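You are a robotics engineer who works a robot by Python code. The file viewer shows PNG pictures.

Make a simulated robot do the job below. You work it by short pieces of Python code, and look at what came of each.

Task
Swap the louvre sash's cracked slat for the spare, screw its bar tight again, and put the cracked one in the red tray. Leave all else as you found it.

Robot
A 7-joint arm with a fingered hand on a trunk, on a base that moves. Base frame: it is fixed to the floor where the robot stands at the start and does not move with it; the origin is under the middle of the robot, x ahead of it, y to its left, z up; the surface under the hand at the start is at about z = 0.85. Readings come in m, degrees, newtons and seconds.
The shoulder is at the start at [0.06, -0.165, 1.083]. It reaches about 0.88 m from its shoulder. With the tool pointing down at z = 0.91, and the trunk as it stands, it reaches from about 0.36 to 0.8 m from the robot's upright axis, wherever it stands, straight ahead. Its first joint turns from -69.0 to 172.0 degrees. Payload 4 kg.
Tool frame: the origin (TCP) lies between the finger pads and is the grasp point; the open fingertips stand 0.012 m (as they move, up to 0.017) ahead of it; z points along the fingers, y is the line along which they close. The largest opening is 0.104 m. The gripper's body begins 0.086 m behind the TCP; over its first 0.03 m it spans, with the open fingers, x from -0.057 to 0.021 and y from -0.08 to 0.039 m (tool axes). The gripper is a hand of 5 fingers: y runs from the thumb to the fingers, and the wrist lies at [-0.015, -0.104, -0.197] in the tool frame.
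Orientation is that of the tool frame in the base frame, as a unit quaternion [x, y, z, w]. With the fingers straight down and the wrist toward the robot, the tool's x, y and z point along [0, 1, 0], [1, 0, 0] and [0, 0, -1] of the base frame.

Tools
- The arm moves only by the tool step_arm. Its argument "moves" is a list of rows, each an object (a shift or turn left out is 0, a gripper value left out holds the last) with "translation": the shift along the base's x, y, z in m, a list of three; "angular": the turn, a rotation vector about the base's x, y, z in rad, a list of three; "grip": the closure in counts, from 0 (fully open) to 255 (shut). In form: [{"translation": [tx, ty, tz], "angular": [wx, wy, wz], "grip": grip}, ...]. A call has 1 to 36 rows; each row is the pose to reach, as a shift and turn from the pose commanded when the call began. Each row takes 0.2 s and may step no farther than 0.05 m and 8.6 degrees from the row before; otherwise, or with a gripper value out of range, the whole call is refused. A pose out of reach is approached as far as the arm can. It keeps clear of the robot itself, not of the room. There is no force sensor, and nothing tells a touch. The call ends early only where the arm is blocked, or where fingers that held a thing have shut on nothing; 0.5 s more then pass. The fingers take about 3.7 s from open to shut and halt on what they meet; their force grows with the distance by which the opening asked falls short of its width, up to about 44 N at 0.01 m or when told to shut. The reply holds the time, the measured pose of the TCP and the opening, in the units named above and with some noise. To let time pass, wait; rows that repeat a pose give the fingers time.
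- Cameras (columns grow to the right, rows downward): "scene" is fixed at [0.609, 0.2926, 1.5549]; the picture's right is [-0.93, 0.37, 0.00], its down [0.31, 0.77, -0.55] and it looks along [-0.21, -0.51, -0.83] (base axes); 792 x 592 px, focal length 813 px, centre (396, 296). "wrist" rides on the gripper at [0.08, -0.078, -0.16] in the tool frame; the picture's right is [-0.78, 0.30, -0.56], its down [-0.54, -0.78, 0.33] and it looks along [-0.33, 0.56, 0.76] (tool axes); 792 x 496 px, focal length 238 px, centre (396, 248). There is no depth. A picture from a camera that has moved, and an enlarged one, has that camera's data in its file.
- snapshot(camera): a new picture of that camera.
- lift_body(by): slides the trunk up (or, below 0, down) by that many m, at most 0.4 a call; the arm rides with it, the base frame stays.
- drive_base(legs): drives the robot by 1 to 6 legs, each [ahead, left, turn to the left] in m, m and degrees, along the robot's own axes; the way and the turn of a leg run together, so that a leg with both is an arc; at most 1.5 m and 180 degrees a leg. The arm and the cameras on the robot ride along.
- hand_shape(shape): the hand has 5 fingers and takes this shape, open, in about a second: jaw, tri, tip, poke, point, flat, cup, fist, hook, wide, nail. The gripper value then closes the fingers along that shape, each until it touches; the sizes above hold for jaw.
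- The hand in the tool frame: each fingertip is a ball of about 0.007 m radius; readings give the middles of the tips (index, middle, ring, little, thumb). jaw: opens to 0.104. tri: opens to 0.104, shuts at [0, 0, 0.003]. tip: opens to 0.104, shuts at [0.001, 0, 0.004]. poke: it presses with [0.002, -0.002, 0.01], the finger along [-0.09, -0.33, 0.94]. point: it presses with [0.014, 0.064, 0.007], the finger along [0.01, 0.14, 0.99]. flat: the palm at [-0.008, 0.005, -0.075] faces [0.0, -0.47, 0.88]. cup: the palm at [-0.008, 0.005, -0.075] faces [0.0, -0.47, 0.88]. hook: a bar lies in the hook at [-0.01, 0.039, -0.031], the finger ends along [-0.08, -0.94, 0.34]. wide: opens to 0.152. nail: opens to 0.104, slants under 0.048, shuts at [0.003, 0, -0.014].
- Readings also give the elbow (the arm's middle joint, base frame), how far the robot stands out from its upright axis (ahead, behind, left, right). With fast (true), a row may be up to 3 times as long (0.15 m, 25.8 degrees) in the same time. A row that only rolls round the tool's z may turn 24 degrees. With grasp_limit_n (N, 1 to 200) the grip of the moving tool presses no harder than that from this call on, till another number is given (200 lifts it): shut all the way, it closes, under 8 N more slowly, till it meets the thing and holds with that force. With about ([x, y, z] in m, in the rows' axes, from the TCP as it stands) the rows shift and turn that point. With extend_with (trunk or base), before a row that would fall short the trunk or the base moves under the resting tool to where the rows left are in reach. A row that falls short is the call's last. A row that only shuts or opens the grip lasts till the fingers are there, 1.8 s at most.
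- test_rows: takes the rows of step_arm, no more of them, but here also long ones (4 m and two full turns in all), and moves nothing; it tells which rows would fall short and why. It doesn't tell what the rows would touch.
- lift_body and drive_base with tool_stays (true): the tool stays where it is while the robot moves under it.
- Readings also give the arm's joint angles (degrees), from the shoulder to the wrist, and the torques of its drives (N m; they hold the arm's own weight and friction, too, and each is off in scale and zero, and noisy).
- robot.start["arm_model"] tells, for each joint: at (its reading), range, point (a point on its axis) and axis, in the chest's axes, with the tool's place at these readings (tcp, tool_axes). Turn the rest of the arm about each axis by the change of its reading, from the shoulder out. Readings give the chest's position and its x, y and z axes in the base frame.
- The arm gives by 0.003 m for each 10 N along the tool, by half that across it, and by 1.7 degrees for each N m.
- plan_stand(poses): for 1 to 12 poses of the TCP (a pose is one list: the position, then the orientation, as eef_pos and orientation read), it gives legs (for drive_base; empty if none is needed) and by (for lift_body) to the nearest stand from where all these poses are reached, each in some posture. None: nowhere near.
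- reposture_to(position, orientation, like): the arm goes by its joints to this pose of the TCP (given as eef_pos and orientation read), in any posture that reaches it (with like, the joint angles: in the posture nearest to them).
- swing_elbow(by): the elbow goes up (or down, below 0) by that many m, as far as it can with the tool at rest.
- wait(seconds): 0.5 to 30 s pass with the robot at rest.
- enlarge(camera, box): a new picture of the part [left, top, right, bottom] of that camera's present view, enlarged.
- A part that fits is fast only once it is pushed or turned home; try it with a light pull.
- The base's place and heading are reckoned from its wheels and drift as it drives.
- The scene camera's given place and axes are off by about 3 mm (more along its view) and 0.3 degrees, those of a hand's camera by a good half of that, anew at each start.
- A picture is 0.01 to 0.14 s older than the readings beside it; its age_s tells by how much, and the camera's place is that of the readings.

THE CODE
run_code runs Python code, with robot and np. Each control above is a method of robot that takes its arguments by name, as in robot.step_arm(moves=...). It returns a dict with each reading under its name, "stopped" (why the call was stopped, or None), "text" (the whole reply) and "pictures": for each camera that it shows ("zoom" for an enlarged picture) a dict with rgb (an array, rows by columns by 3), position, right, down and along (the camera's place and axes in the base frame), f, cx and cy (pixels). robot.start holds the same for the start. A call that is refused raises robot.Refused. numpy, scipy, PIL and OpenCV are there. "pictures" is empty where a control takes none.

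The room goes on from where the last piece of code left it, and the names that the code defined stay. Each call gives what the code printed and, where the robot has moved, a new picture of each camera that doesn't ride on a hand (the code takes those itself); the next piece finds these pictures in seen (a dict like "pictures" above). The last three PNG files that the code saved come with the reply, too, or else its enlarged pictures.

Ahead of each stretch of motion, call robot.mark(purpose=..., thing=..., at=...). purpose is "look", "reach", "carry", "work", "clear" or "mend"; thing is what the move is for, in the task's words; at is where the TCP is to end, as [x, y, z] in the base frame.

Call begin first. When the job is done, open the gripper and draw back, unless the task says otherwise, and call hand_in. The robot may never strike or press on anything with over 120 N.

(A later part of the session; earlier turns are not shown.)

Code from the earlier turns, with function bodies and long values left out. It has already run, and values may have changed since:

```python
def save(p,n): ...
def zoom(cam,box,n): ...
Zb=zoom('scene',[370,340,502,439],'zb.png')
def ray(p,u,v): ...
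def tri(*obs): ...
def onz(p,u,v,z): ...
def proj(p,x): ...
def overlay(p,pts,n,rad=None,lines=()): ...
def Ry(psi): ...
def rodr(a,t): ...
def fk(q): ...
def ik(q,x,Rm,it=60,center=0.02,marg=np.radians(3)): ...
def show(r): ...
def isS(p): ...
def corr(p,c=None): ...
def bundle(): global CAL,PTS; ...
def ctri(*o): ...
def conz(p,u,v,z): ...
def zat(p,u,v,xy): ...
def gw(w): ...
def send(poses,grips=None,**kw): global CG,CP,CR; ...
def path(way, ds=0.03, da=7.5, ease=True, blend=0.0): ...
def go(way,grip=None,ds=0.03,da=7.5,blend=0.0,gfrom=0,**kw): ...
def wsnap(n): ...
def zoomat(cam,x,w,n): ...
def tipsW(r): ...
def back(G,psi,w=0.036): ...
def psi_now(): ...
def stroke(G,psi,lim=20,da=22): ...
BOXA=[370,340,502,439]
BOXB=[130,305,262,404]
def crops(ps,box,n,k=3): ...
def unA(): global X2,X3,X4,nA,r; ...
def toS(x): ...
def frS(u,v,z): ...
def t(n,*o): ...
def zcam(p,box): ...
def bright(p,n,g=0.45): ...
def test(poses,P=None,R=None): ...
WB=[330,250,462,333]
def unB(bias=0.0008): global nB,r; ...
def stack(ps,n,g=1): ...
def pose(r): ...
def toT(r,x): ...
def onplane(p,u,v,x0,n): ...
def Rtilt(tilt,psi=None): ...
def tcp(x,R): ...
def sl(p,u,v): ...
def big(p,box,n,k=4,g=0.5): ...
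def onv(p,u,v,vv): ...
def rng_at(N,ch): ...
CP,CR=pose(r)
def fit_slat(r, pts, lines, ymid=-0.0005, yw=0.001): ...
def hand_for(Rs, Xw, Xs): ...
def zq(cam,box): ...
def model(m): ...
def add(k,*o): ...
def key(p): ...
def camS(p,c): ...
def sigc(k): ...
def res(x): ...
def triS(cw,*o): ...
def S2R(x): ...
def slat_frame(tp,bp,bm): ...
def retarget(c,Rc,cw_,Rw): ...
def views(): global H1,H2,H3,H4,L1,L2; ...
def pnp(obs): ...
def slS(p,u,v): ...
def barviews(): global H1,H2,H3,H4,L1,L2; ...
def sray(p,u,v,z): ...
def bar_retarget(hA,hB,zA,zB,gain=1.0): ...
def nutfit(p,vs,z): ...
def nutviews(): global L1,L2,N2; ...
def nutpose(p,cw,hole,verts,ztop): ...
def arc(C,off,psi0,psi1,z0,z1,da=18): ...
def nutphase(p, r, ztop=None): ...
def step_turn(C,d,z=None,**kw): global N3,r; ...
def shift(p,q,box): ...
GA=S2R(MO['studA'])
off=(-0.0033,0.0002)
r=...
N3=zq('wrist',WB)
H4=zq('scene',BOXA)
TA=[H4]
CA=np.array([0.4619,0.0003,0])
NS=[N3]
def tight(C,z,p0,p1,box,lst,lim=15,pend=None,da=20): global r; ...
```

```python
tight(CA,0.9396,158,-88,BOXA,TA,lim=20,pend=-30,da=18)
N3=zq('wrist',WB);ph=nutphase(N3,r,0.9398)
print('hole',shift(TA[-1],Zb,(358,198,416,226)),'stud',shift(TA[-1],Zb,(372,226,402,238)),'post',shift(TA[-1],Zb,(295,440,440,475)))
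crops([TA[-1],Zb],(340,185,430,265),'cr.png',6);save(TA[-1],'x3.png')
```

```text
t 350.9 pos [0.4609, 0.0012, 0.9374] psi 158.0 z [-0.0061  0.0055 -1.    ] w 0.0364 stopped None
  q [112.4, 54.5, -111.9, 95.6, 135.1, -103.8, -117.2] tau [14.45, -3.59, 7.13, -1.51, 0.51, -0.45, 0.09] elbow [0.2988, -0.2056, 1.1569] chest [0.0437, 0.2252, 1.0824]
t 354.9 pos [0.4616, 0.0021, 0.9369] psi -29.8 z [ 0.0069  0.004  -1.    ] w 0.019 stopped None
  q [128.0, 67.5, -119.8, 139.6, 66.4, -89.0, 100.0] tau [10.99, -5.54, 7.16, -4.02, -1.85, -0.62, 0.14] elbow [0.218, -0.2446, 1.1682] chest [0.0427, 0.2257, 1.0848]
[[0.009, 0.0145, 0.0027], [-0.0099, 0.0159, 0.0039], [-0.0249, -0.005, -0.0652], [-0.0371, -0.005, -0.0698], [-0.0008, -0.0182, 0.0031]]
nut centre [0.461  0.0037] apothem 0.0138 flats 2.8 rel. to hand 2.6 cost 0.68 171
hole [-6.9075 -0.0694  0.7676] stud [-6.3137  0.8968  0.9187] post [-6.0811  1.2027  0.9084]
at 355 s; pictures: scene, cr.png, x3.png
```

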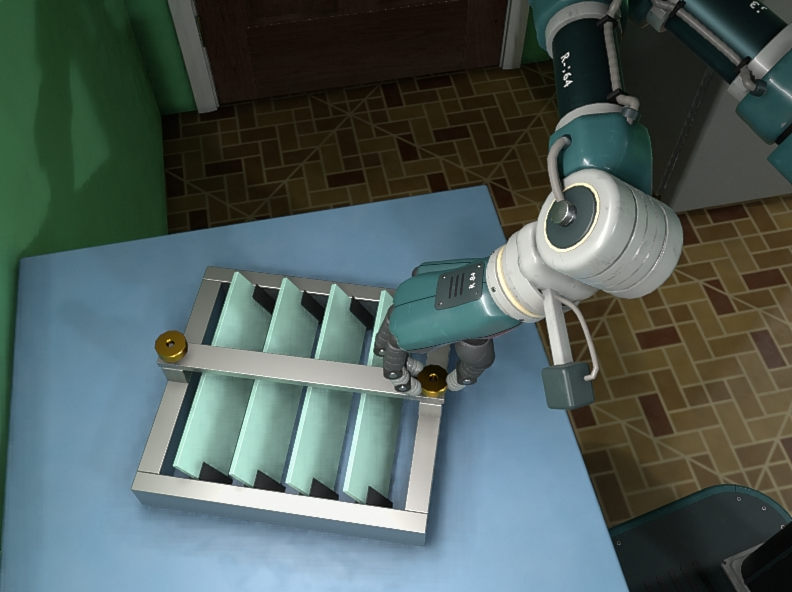

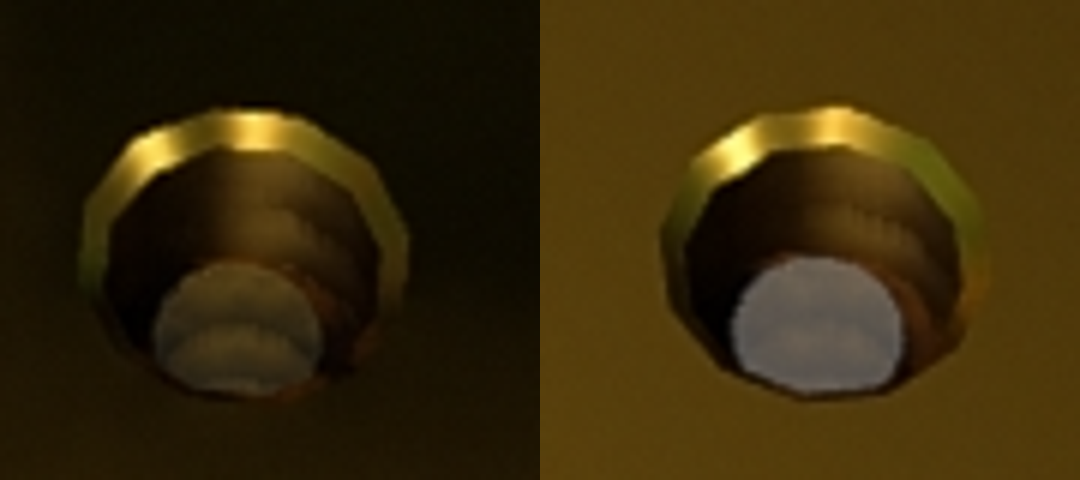

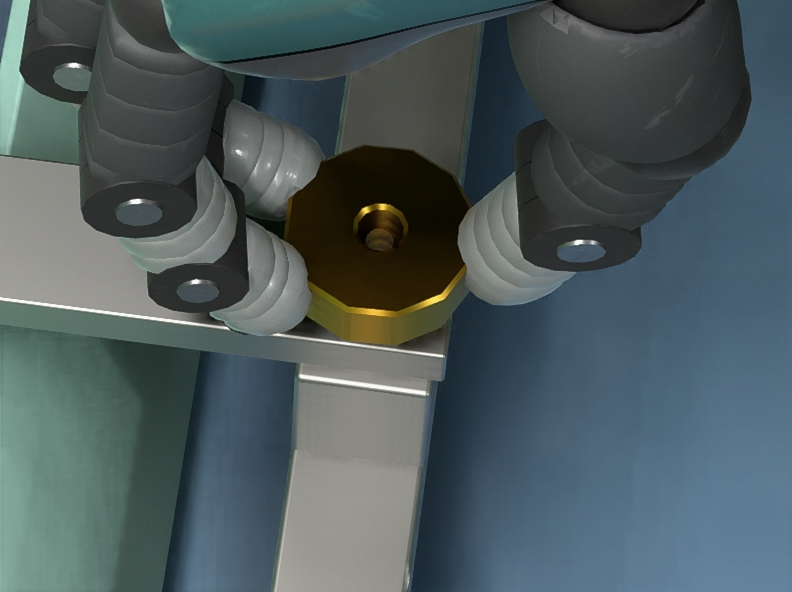

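```python
p2=step_turn(CA,-56);NS=[N3];print('expected',(ph-56)%30);ph=p2;save(N3,'x2.png')
```

```text
t 356.7 pos [0.462, 0.0017, 0.9367] psi -85.6 z [ 0.01    0.0004 -0.9999] w 0.0186 stopped None
  q [125.5, 47.0, -121.2, 124.8, 91.2, -107.7, 154.2] tau [13.77, -2.65, 5.43, -3.54, -0.98, -2.04, 0.14] elbow [0.307, -0.1742, 1.2175] chest [0.0436, 0.2266, 1.0837]
[[0.009, 0.0145, 0.0027], [-0.0099, 0.0162, 0.003], [-0.0249, -0.005, -0.0652], [-0.0371, -0.005, -0.0698], [-0.0008, -0.0182, 0.0031]]
nut centre [0.4617 0.0012] apothem 0.0136 flats 7.2 rel. to hand 2.8 cost 0.68 171
expected 6.775066006080365
at 357 s; pictures: scene, x2.png
```

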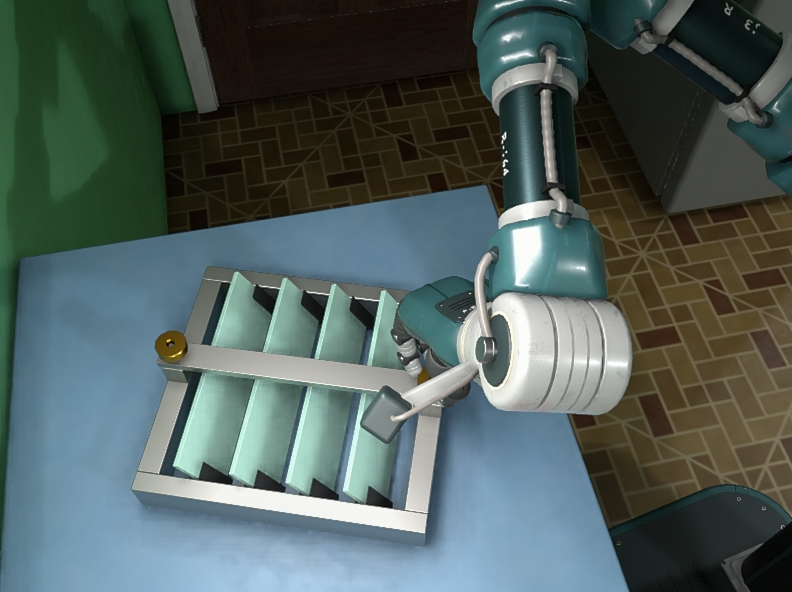

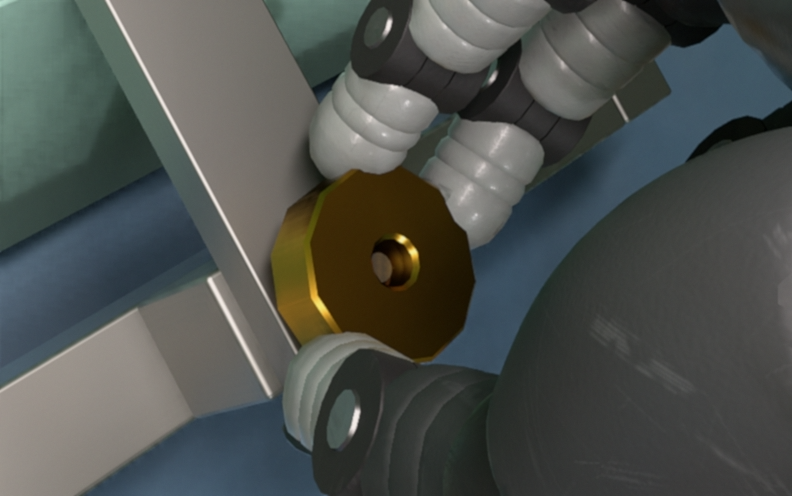

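```python
CA=np.array([0.4619,0.0008,0]);OFF=(-0.0008,-0.0005)
def step_turn(C,d,z=None,**kw):
    global r,N3
    a=psi_now();r=send(arc(C,OFF,a,a+d,CP[2],CP[2] if z is None else z,da=10),**kw);print(r['fingertips'])
    N3=zq('wrist',WB);return nutphase(N3,r,0.9395)
a=psi_now();first=arc(CA,OFF,a,a+6,CP[2],CP[2])[-1]
r=send([(CP,CR),first]+arc(CA,OFF,a+6,36,CP[2],0.9392,da=22),[gw(0.036)]+[None]*35)
r=send([(CP,CR)],[255],grasp_limit_n=28)
N3=zq('wrist',WB);ph=nutphase(N3,r,0.9395);NS=[N3];SS=[zq('scene',BOXA)];lag=0
for i in range(5):
    p2=step_turn(CA,-19);NS.append(N3);SS.append(zq('scene',BOXA));d=(ph-p2+5)%30-5;lag+=19-d;print('nut turned',round(d,1),'lag',round(lag,1));ph=p2
    if lag>9:break
crops(NS,(240,90,560,400),'cs.png',1);crops(SS,(260,110,520,400),'ce.png',1)
```

```text
t 363.1 pos [0.4621, 0.0023, 0.9371] psi 36.0 z [ 0.0009  0.0018 -1.    ] w 0.0369 stopped None
  q [129.1, 85.2, -119.6, 129.6, 92.8, -58.4, 8.9] tau [7.34, -6.72, 7.34, -0.84, -0.24, 0.72, 0.02] elbow [0.1376, -0.2756, 1.1054] chest [0.0419, 0.2254, 1.0831]
t 364.6 pos [0.4627, 0.0035, 0.9382] psi 36.0 z [-0.0009  0.0027 -1.    ] w 0.0182 stopped None
  q [129.0, 85.3, -119.6, 129.6, 92.8, -58.5, 9.0] tau [8.28, -7.9, 7.99, -1.27, -0.17, 1.1, 0.06] elbow [0.1376, -0.2756, 1.1054] chest [0.0415, 0.225, 1.0831]
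nut centre [0.4603 0.0011] apothem 0.0135 flats 2.9 rel. to hand -3.1 cost 0.81 171
t 365.6 pos [0.4628, 0.0038, 0.9383] psi 16.8 z [ 0.0052  0.0036 -1.    ] w 0.0171 stopped None
  q [128.3, 84.1, -118.2, 135.4, 77.7, -63.7, 37.8] tau [8.26, -7.04, 8.25, -1.82, -0.92, 0.84, 0.08] elbow [0.146, -0.2755, 1.1079] chest [0.0414, 0.2253, 1.083]
[[0.0101, 0.013, 0.0041], [-0.0093, 0.0148, 0.0023], [-0.0246, -0.0039, -0.0655], [-0.0374, -0.005, -0.0709], [-0.0004, -0.0176, 0.0023]]
nut centre [0.4596 0.0023] apothem 0.0137 flats 18.9 rel. to hand 2.1 cost 0.88 171
nut turned 14.0 lag 5.0
t 366.6 pos [0.4616, 0.002, 0.9362] psi -2.1 z [ 0.0015  0.0042 -1.    ] w 0.0174 stopped None
  q [130.5, 78.8, -120.9, 138.9, 68.4, -72.7, 65.0] tau [8.58, -5.65, 7.73, -2.11, -1.13, 0.12, 0.02] elbow [0.1689, -0.2676, 1.1272] chest [0.0422, 0.2263, 1.084]
[[0.0083, 0.0144, 0.0047], [-0.0105, 0.0145, 0.0034], [-0.0246, -0.0039, -0.0655], [-0.0367, -0.0066, -0.0715], [0.0007, -0.0188, 0.0019]]
nut centre [0.4594 0.0017] apothem 0.0139 flats 28.3 rel. to hand 0.4 cost 1.07 171
nut turned 20.6 lag 3.4
t 368.0 pos [0.4619, 0.002, 0.9362] psi -21.0 z [-0.0028  0.0005 -1.    ] w 0.0173 stopped None
  q [128.4, 70.9, -119.4, 139.7, 66.0, -84.3, 89.1] tau [10.39, -4.84, 6.98, -2.31, -1.05, -0.45, 0.05] elbow [0.2078, -0.2506, 1.1551] chest [0.0423, 0.2262, 1.084]
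[[0.0083, 0.0144, 0.0047], [-0.0105, 0.0145, 0.0034], [-0.0246, -0.0039, -0.0655], [-0.0368, -0.0049, -0.0716], [-0.0006, -0.0181, 0.0016]]
nut centre [0.4604 0.0019] apothem 0.0125 flats 11.2 rel. to hand 2.3 cost 1.15 171
nut turned 17.1 lag 5.3
t 369.0 pos [0.4629, 0.0026, 0.938] psi -39.6 z [ 0.0045 -0.0001 -1.    ] w 0.0171 stopped None
  q [127.8, 62.5, -119.8, 137.9, 69.5, -94.0, 110.7] tau [10.93, -3.38, 6.04, -2.89, -0.81, -1.7, 0.08] elbow [0.2435, -0.2299, 1.1794] chest [0.0442, 0.2262, 1.0841]
[[0.0083, 0.0144, 0.0047], [-0.0092, 0.0161, 0.0027], [-0.0246, -0.0039, -0.0655], [-0.0368, -0.0049, -0.0716], [-0.0021, -0.0183, 0.0014]]
nut centre [0.4613 0.0018] apothem 0.0124 flats 25.7 rel. to hand 5.2 cost 1.07 171
nut turned 15.6 lag 8.8
t 370.1 pos [0.4634, 0.0006, 0.9377] psi -58.8 z [ 0.0063 -0.0003 -1.    ] w 0.0162 stopped None
  q [125.0, 55.3, -118.0, 133.5, 76.7, -102.9, 130.2] tau [12.15, -2.7, 5.42, -2.34, -0.37, -2.02, 0.09] elbow [0.2749, -0.2054, 1.1961] chest [0.043, 0.2271, 1.0835]
[[0.0083, 0.0144, 0.0047], [-0.0075, 0.0163, 0.0053], [-0.0246, -0.0039, -0.0655], [-0.0379, -0.0073, -0.0711], [-0.0045, -0.0187, 0.0017]]
nut centre [0.4614 0.0013] apothem 0.0135 flats 16.0 rel. to hand 14.8 cost 1.04 171
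nut turned 9.6 lag 18.1
at 370 s; pictures: scene, cs.png, ce.png
```

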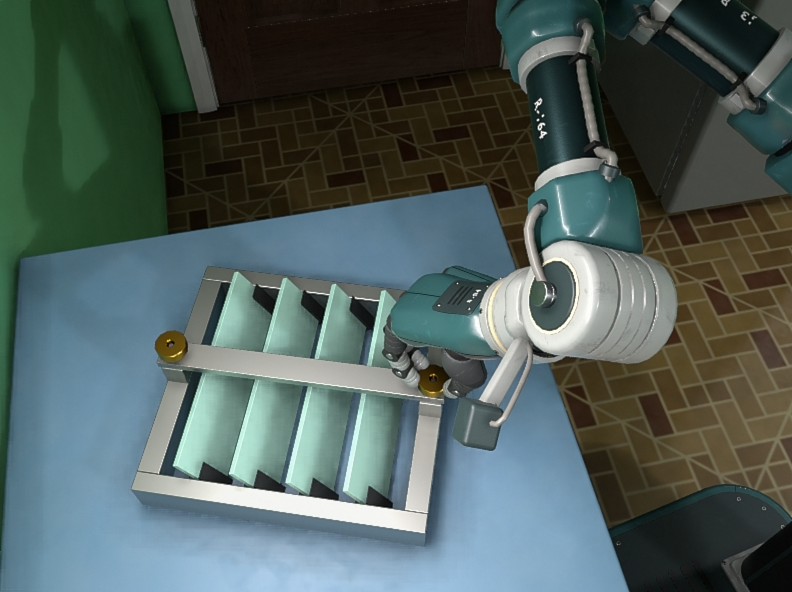

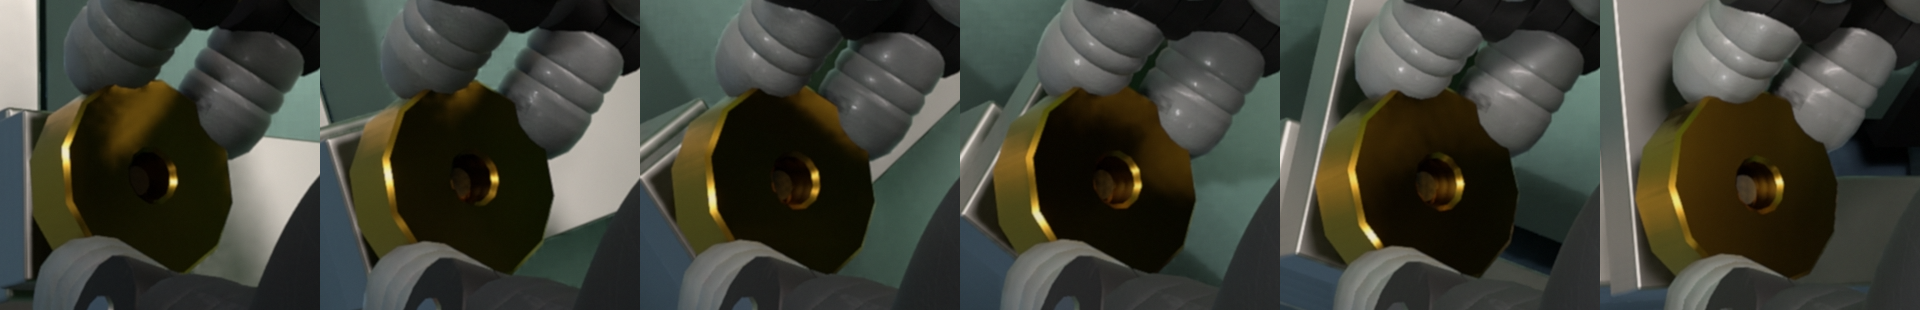

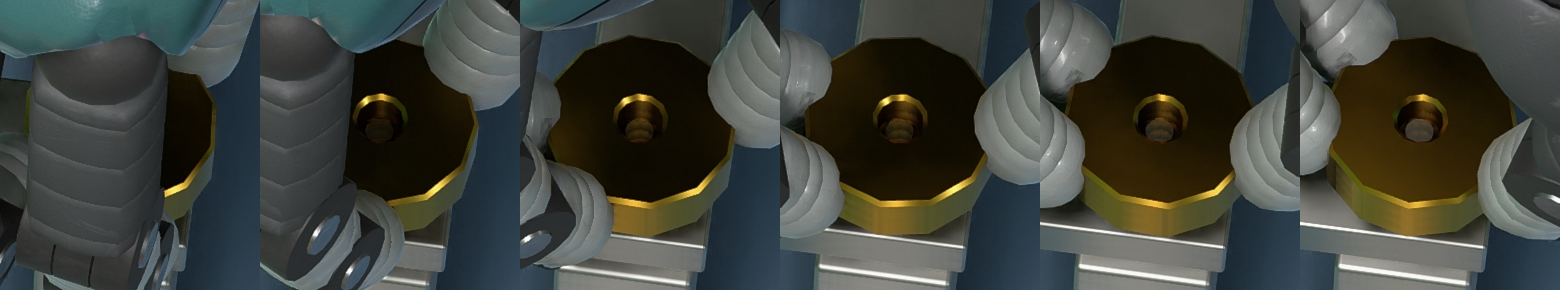

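```python
def hA_(p): print('hole',shift(p,Zb,(358,198,416,226)),'stud',shift(p,Zb,(372,226,402,238)),'rim',shift(p,Zb,(325,292,440,348)),'post',shift(p,Zb,(295,440,440,475)))
hA_(SS[-1])
p2=step_turn(CA,-10);print('nut turned',(ph-p2+5)%30-5);ph=p2;SS.append(zq('scene',BOXA));save(N3,'x2.png');crops([SS[-2],SS[-1],Zb],(270,130,500,360),'ce.png',2)
hA_(SS[-1])
```

```text
hole [-6.9761  1.0468  0.7482] stud [-6.873   0.9298  0.9527] rim [-5.7114  0.7881  0.7412] post [-6.1329  0.9727  0.9125]
t 371.2 pos [0.4627, 0.0003, 0.9383] psi -68.4 z [ 0.0079  0.0015 -1.    ] w 0.0161 stopped None
  q [125.0, 52.2, -118.5, 130.6, 81.7, -105.6, 139.2] tau [12.2, -3.02, 5.74, -2.05, -0.19, -1.84, 0.23] elbow [0.2889, -0.1971, 1.2014] chest [0.0439, 0.2261, 1.0834]
[[0.0083, 0.0144, 0.0047], [-0.0075, 0.0163, 0.0053], [-0.0246, -0.0039, -0.0655], [-0.0379, -0.0073, -0.0711], [-0.0034, -0.0185, 0.002]]
nut centre [0.4613 0.003 ] apothem 0.0134 flats 7.5 rel. to hand -14.1 cost 0.85 160
nut turned 8.548415992237647
hole [-7.0011  1.1614  0.7045] stud [-7.0125  1.0092  0.974 ] rim [-8.4019 -0.0144  0.5446] post [-5.7889  3.4021  0.4417]
at 371 s; pictures: scene, x2.png, ce.png
```

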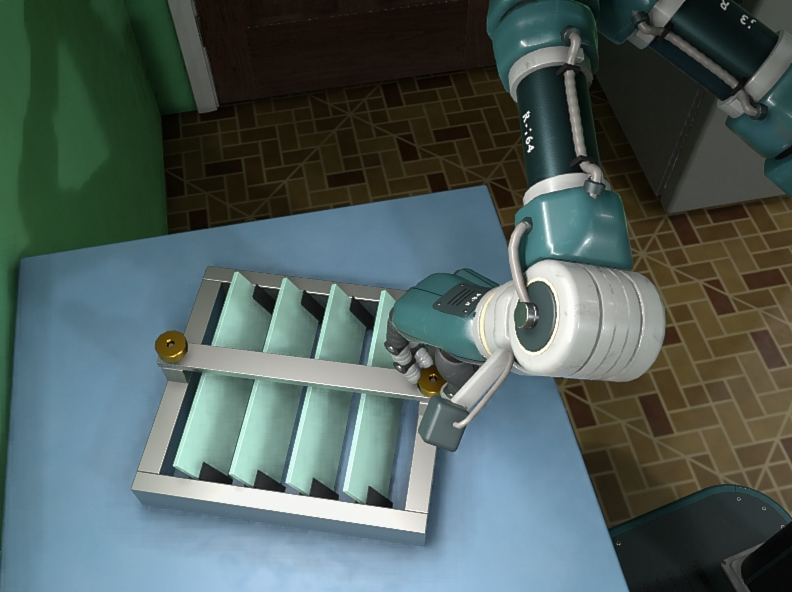

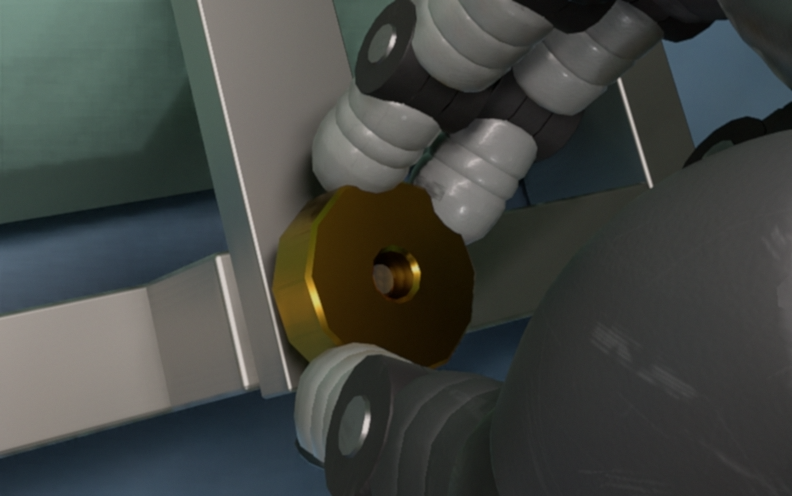

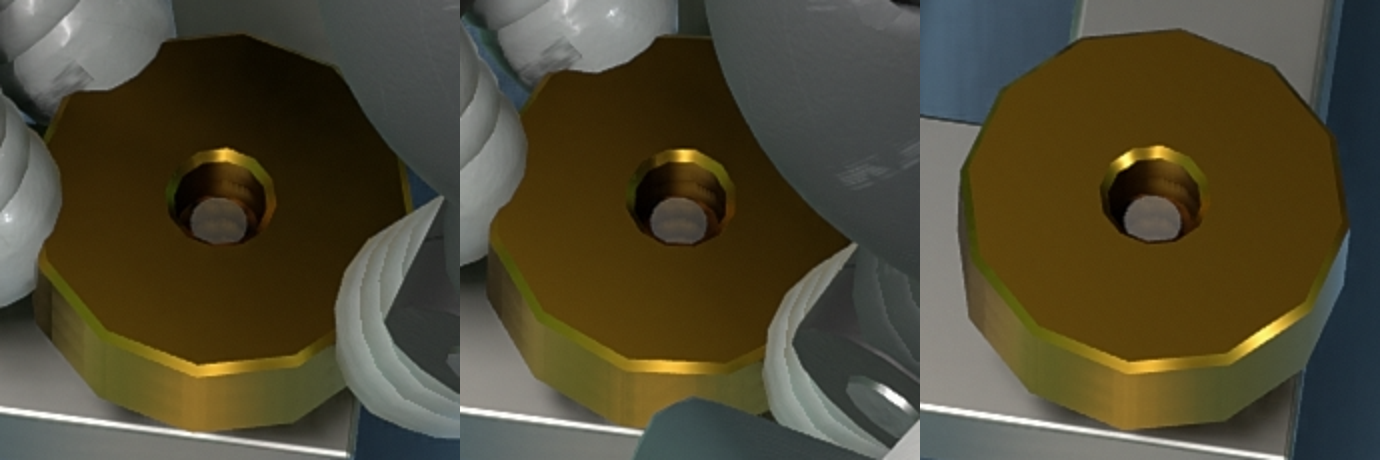

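```python
NS=[N3]
for i in range(2):
    p2=step_turn(CA,-10);d=(ph-p2+5)%30-5;print('nut turned',d);ph=p2;NS.append(N3)
    if d<4:break
crops(NS,(240,90,560,400),'cs.png',1)
```

```text
t 372.9 pos [0.463, -0.0047, 0.9398] psi -79.4 z [-0.0013 -0.0081 -1.    ] w 0.0043 stopped stopped in row 3: the held thing left the tool; the commanded pose is now the measured one
  q [123.7, 49.7, -118.0, 126.4, 87.0, -109.4, 147.7] tau [12.38, -5.11, 7.65, -1.35, -0.11, 0.85, 0.06] elbow [0.2987, -0.1849, 1.2019] chest [0.0428, 0.2243, 1.083]
!!! t: 372.9
eef_pos: [0.463, -0.0047, 0.9398]
orientation: [0.996, 0.092, -0.001, 0.004]
gripper_width: 0.0043
shape: tri
fingertips: [[0.0085, 0.0067, 0.0052], [-0.0103, 0.0038, 0.0014], [-0.0247, -0.0033, -0.0671], [-0.0372, -0.0045, -0.0728], [0.0128, 0.0019, -0.0026]]
joint angles: [123.7, 49.7, -118.0, 126.4, 87.0, -109.4, 147.7]
joint torques: [12.38, -5.11, 7.65, -1.35, -0.11, 0.85, 0.06]
elbow: [0.2987, -0.1849, 1.2019]
joints allow a turn about the tool's z of: [30.0, -300.0]
trunk travel left (down, up): [-0.578, 0.332]
robot x, y, heading: [0.0391, 0.2282, -0.1]
stands out: [0.454, 0.24, 0.24, 0.492]
chest position: [0.0428, 0.2243, 1.083]
chest axes: [[1.0, -0.0034, -0.0015], [0.0034, 1.0, 0.0039], [0.0015, -0.0039, 1.0]]
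stopped in row 3: the held thing left the tool; the commanded pose is now the measured one
[[0.0085, 0.0067, 0.0052], [-0.0103, 0.0038, 0.0014], [-0.0247, -0.0033, -0.0671], [-0.0372, -0.0045, -0.0728], [0.0128, 0.0019, -0.0026]]
nut centre [ 0.4628 -0.0007] apothem 0.0137 flats 16.1 rel. to hand 5.6 cost 0.07 10
nut turned 21.35719948345632
t 374.8 pos [0.4629, -0.0061, 0.9414] psi -89.8 z [ 0.     -0.018  -0.9998] w 0.0 stopped stopped in row 3: the held thing left the tool; the commanded pose is now the measured one
  q [125.6, 46.6, -121.6, 122.8, 93.0, -109.5, 156.1] tau [13.2, -3.63, 6.96, -2.19, -0.47, 0.14, 0.05] elbow [0.3026, -0.1738, 1.2192] chest [0.0421, 0.2264, 1.0822]
!!! t: 374.8
eef_pos: [0.4629, -0.0061, 0.9414]
orientation: [1.0, 0.002, 0.0, 0.009]
gripper_width: 0.0
shape: tri
fingertips: [[0.0104, 0.0024, 0.0019], [-0.0097, 0.0034, 0.0029], [-0.0248, -0.0028, -0.0686], [-0.0391, -0.004, -0.072], [0.0009, 0.0102, -0.0049]]
joint angles: [125.6, 46.6, -121.6, 122.8, 93.0, -109.5, 156.1]
joint torques: [13.2, -3.63, 6.96, -2.19, -0.47, 0.14, 0.05]
elbow: [0.3026, -0.1738, 1.2192]
joints allow a turn about the tool's z of: [20.0, -310.0]
trunk travel left (down, up): [-0.578, 0.332]
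robot x, y, heading: [0.0392, 0.2283, -0.1]
stands out: [0.456, 0.24, 0.24, 0.48]
chest position: [0.0421, 0.2264, 1.0822]
chest axes: [[1.0, -0.0027, -0.0018], [0.0027, 1.0, 0.0032], [0.0018, -0.0032, 1.0]]
stopped in row 3: the held thing left the tool; the commanded pose is now the measured one
[[0.0104, 0.0024, 0.0019], [-0.0097, 0.0034, 0.0029], [-0.0248, -0.0028, -0.0686], [-0.0391, -0.004, -0.072], [0.0009, 0.0102, -0.0049]]
nut centre [0.4597 0.0088] apothem 0.0126 flats 4.3 rel. to hand 4.0 cost 0.44 10
nut turned 11.875785191627756
at 375 s; pictures: scene, cs.png
```

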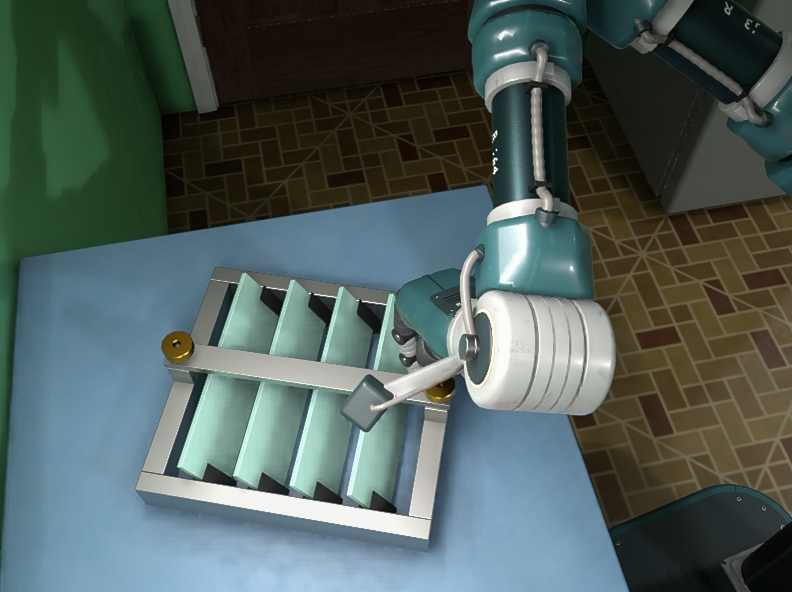

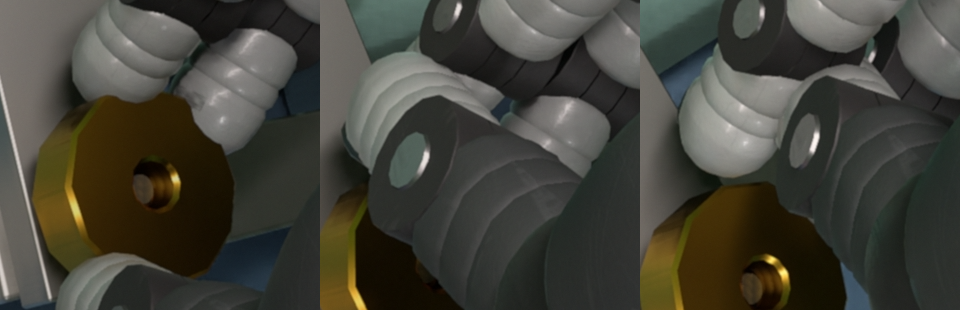

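```python
CP,CR=pose(r)
robot.mark(purpose='mend',thing='near nut of the bar',at=[0.459,0.011,0.957])
p=np.array([0.4595,0.010,0.958])
ps=path([(CP+[0,0,0.014],CR,0.007)])+[((CP+[0,0,0.014])*(1-f)+p*f,Ry(-90+50*f)) for f in (0.08,0.24,0.4,0.56,0.72,0.88,1.0)]
r=send(ps,[None]*2+[gw(0.04)]+[None]*20)
N3=zq('wrist',WB);SA3=zq('scene',BOXA);SB3=zq('scene',BOXB);stack([SA3,SB3],'s1.png',0.8);save(N3,'x2.png');Z3=zoom('scene',[110,240,490,560],'z3.png')
```

```text
t 377.7 pos [0.4599, 0.0101, 0.956] psi -39.7 z [-0.0036 -0.0017 -1.    ] w 0.0397 stopped None
  q [132.0, 60.0, -120.4, 137.6, 74.3, -94.4, 111.5] tau [10.23, -4.83, 6.13, -1.86, -0.71, -0.38, 0.1] elbow [0.2416, -0.2235, 1.1992] chest [0.0421, 0.2264, 1.0827]
at 378 s; pictures: scene, s1.png, x2.png, z3.png
```

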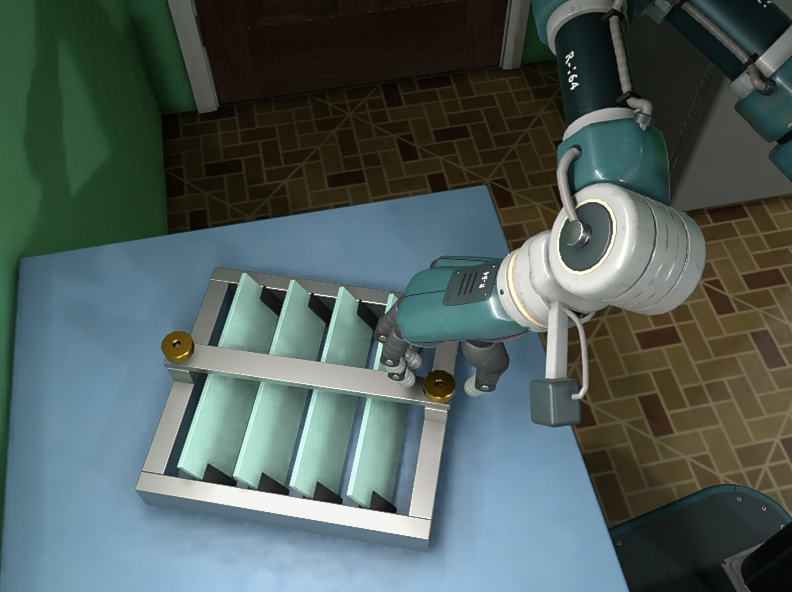

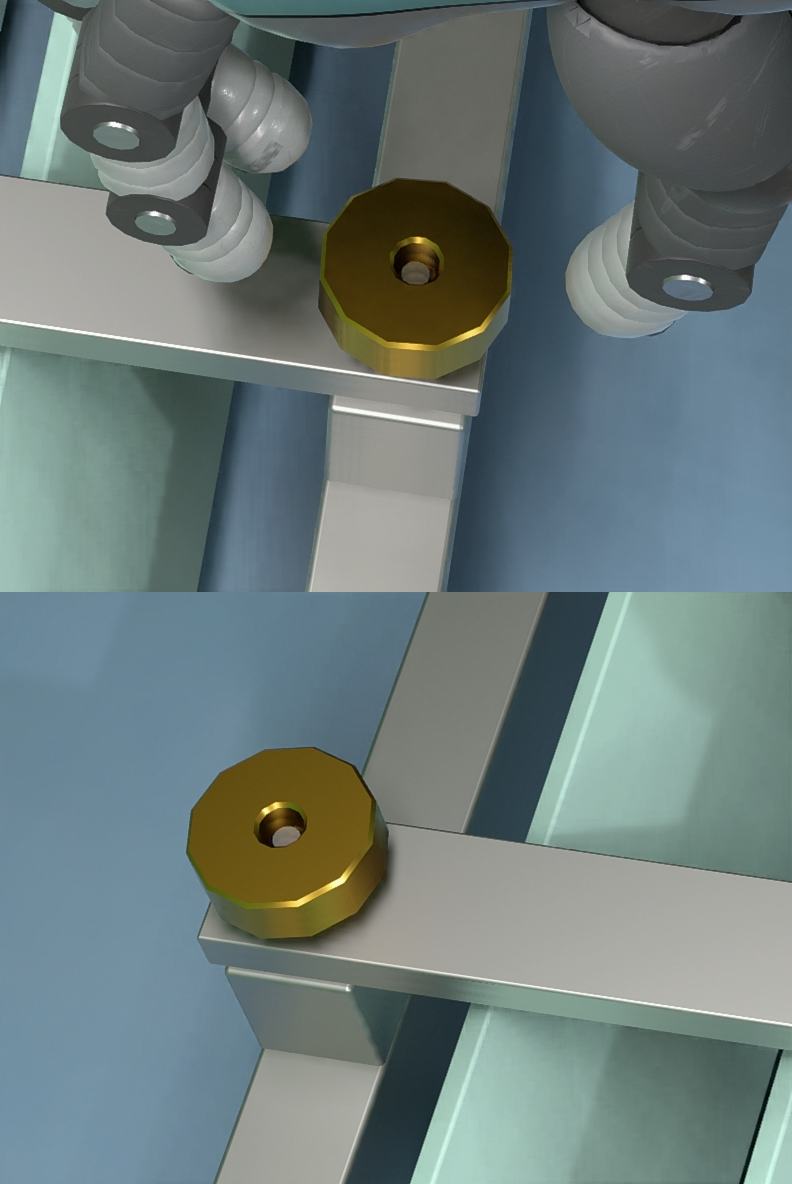

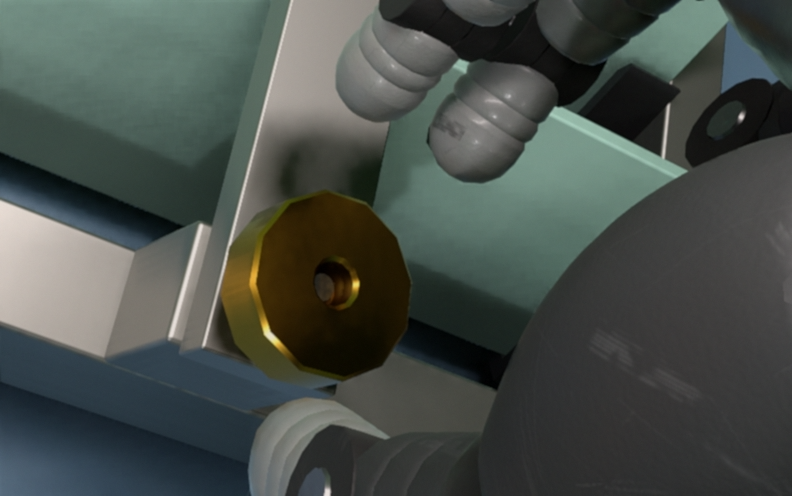

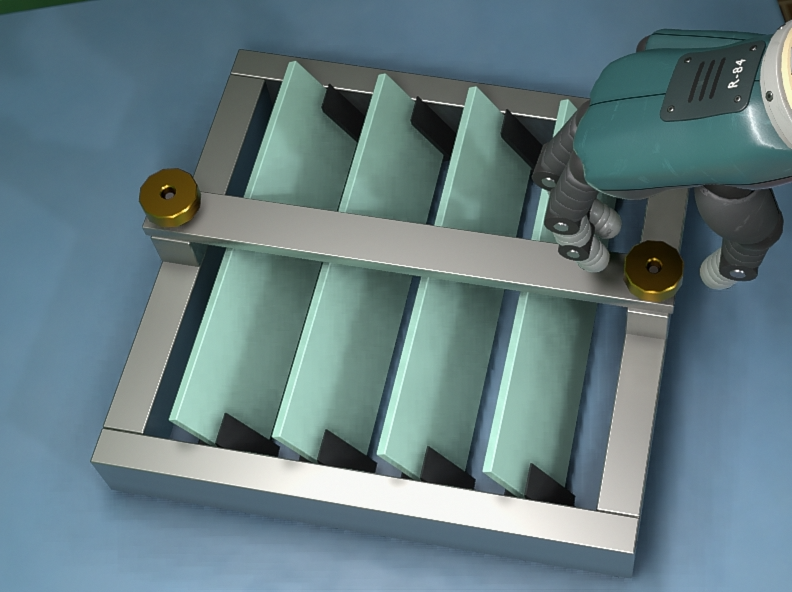

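```python
print(nutfit(SA3,[(396,178),(446,181),(488,208),(512,251),(509,297),(482,333),(438,352),(388,348),(345,320),(322,278),(325,232),(352,196)],0.9394))
print(CP,CR)
print(BOXA,BOXB,WB)
a=zoom('scene',BOXA,'a.png')
b=zoom('wrist',WB,'b.png')
```

```text
[-0.0051  0.0052  0.9394] [0.4595 0.0078 0.9395] 0.013920561075736028 flats at 3.0242962689061628
(array([0.4595, 0.0078, 0.9395]), np.float64(3.0242962689061628))
[0.4595 0.01   0.958 ] Rotation.from_matrix(array([[ 0.6428,  0.766 ,  0.    ],
                            [ 0.766 , -0.6428,  0.    ],
                            [ 0.    ,  0.    , -1.    ]]))
[370, 340, 502, 439] [130, 305, 262, 404] [330, 250, 462, 333]
at 378 s; pictures: a.png, b.png
```

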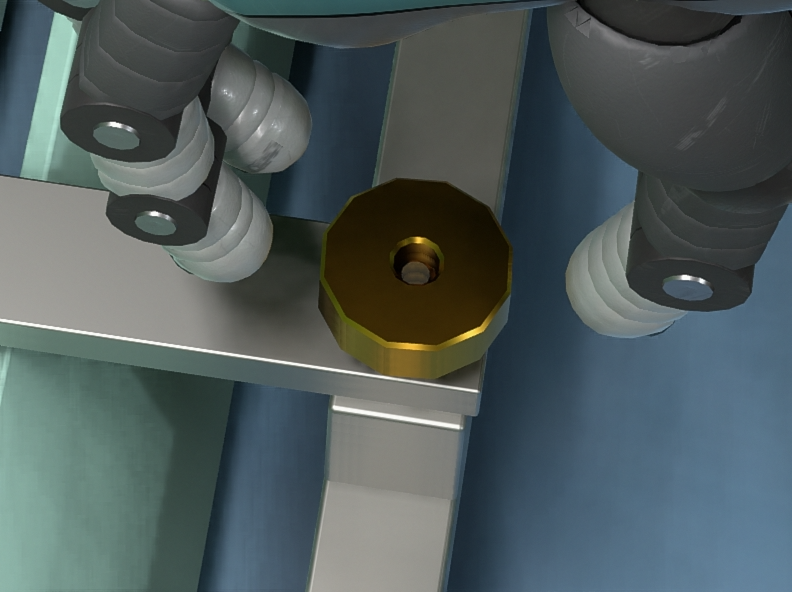

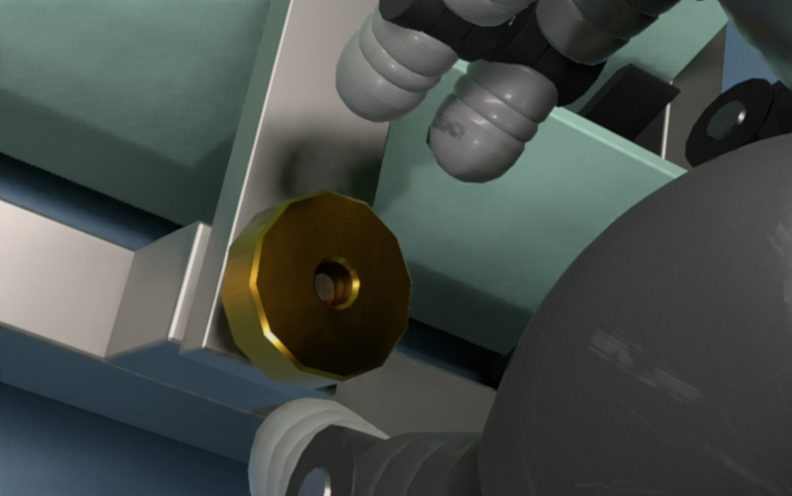

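```python
robot.mark(purpose='clear',thing='thumb nut on the bar',at=[0.42,-0.05,1.06])
r=go([(CP+np.array([0,0,0.04]),CR),(np.array([0.42,-0.05,1.06]),Ry(-20))],grip=0,gfrom=1)
print(r['text'][:900])
a=zoom('scene',BOXA,'a.png')
b=zoom('scene',BOXB,'b.png')
w=wsnap('w.png')
```

```text
t 379.3 pos [0.4198, -0.0488, 1.0577] psi -19.6 z [-0.0013  0.0088 -1.    ] w 0.0957 stopped None
  q [148.8, 81.0, -111.3, 135.0, 87.1, -97.9, 68.7] tau [5.97, -9.26, 5.96, -3.47, -0.76, 0.28, 0.0] elbow [0.144, -0.2703, 1.1423] chest [0.0415, 0.2258, 1.0831]
t: 379.3
eef_pos: [0.4198, -0.0488, 1.0577]
orientation: [0.817, 0.576, 0.002, -0.004]
gripper_width: 0.0957
shape: tri
fingertips: [[0.0094, 0.0536, 0.0037], [-0.0094, 0.0599, 0.0031], [-0.0249, -0.0064, -0.0563], [-0.0359, -0.0083, -0.0622], [0.0001, -0.0595, 0.0015]]
joint angles: [148.8, 81.0, -111.3, 135.0, 87.1, -97.9, 68.7]
joint torques: [5.97, -9.26, 5.96, -3.47, -0.76, 0.28, 0.0]
elbow: [0.144, -0.2703, 1.1423]
joints allow a turn about the tool's z of: [110.0, -220.0]
trunk travel left (down, up): [-0.578, 0.332]
robot x, y, heading: [0.0393, 0.2281, -0.1]
stands out: [0.452, 0.24, 0.24, 0.571]
chest position: [0.0415, 0.2258, 1.0831]
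chest axes: [[1.0, -0.0035, -0.0012], [0.0035, 1.0, 0.0035], [0.0012, -0.0035, 1.0]]
at 380 s; pictures: scene, a.png, b.png, w.png
```

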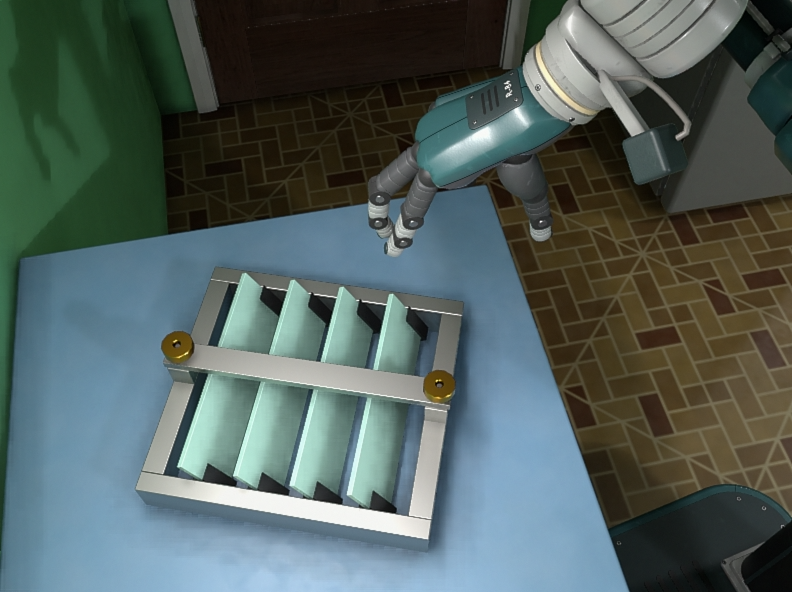

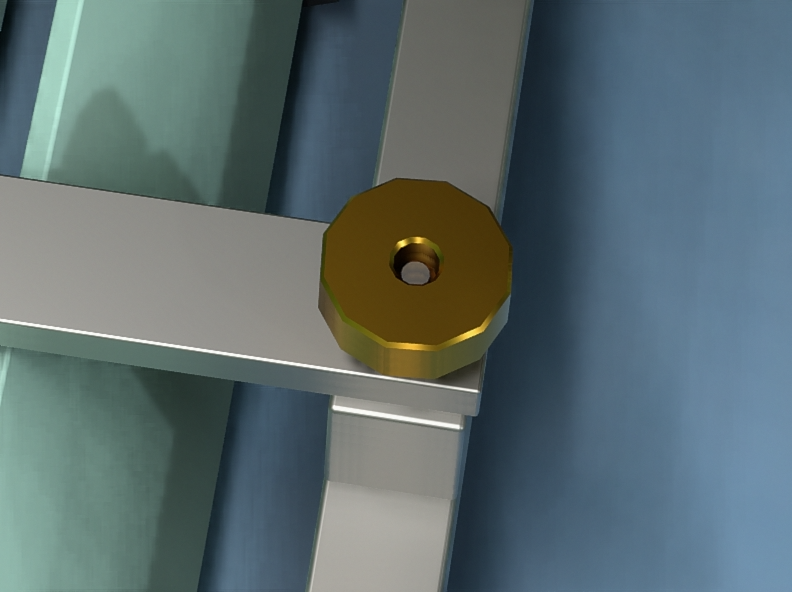

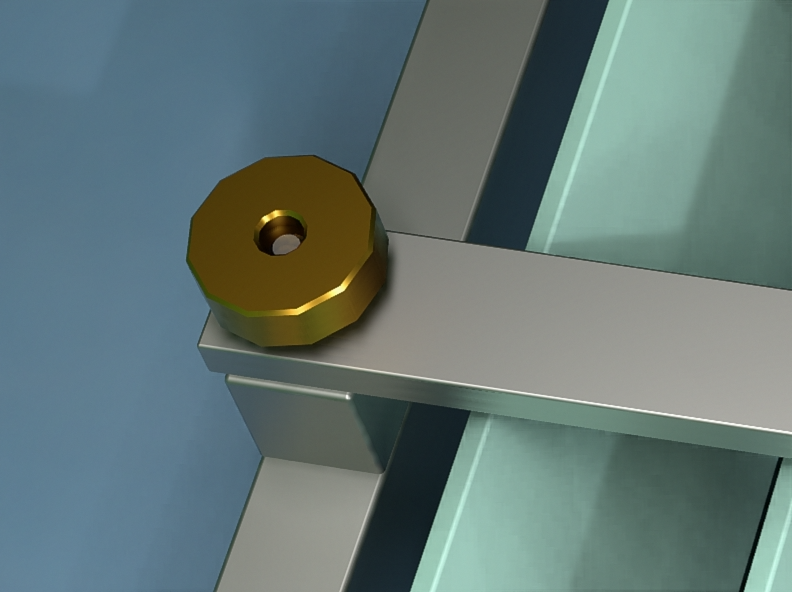

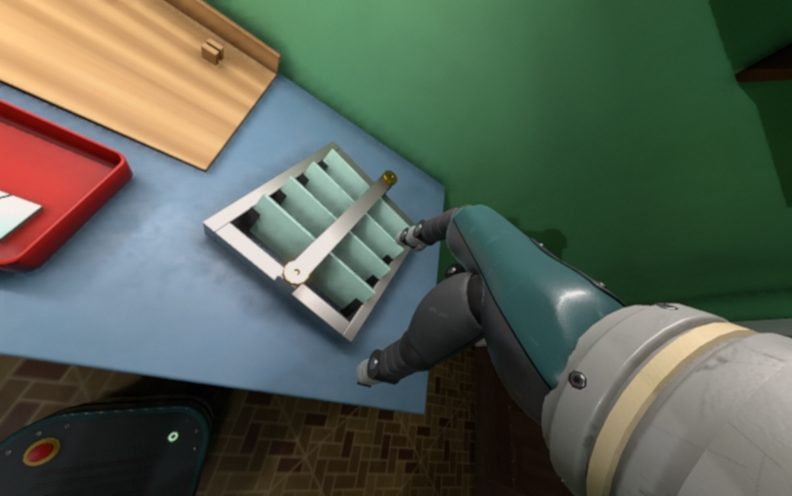

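Request:
hand_in()

```text
Handed in.
```

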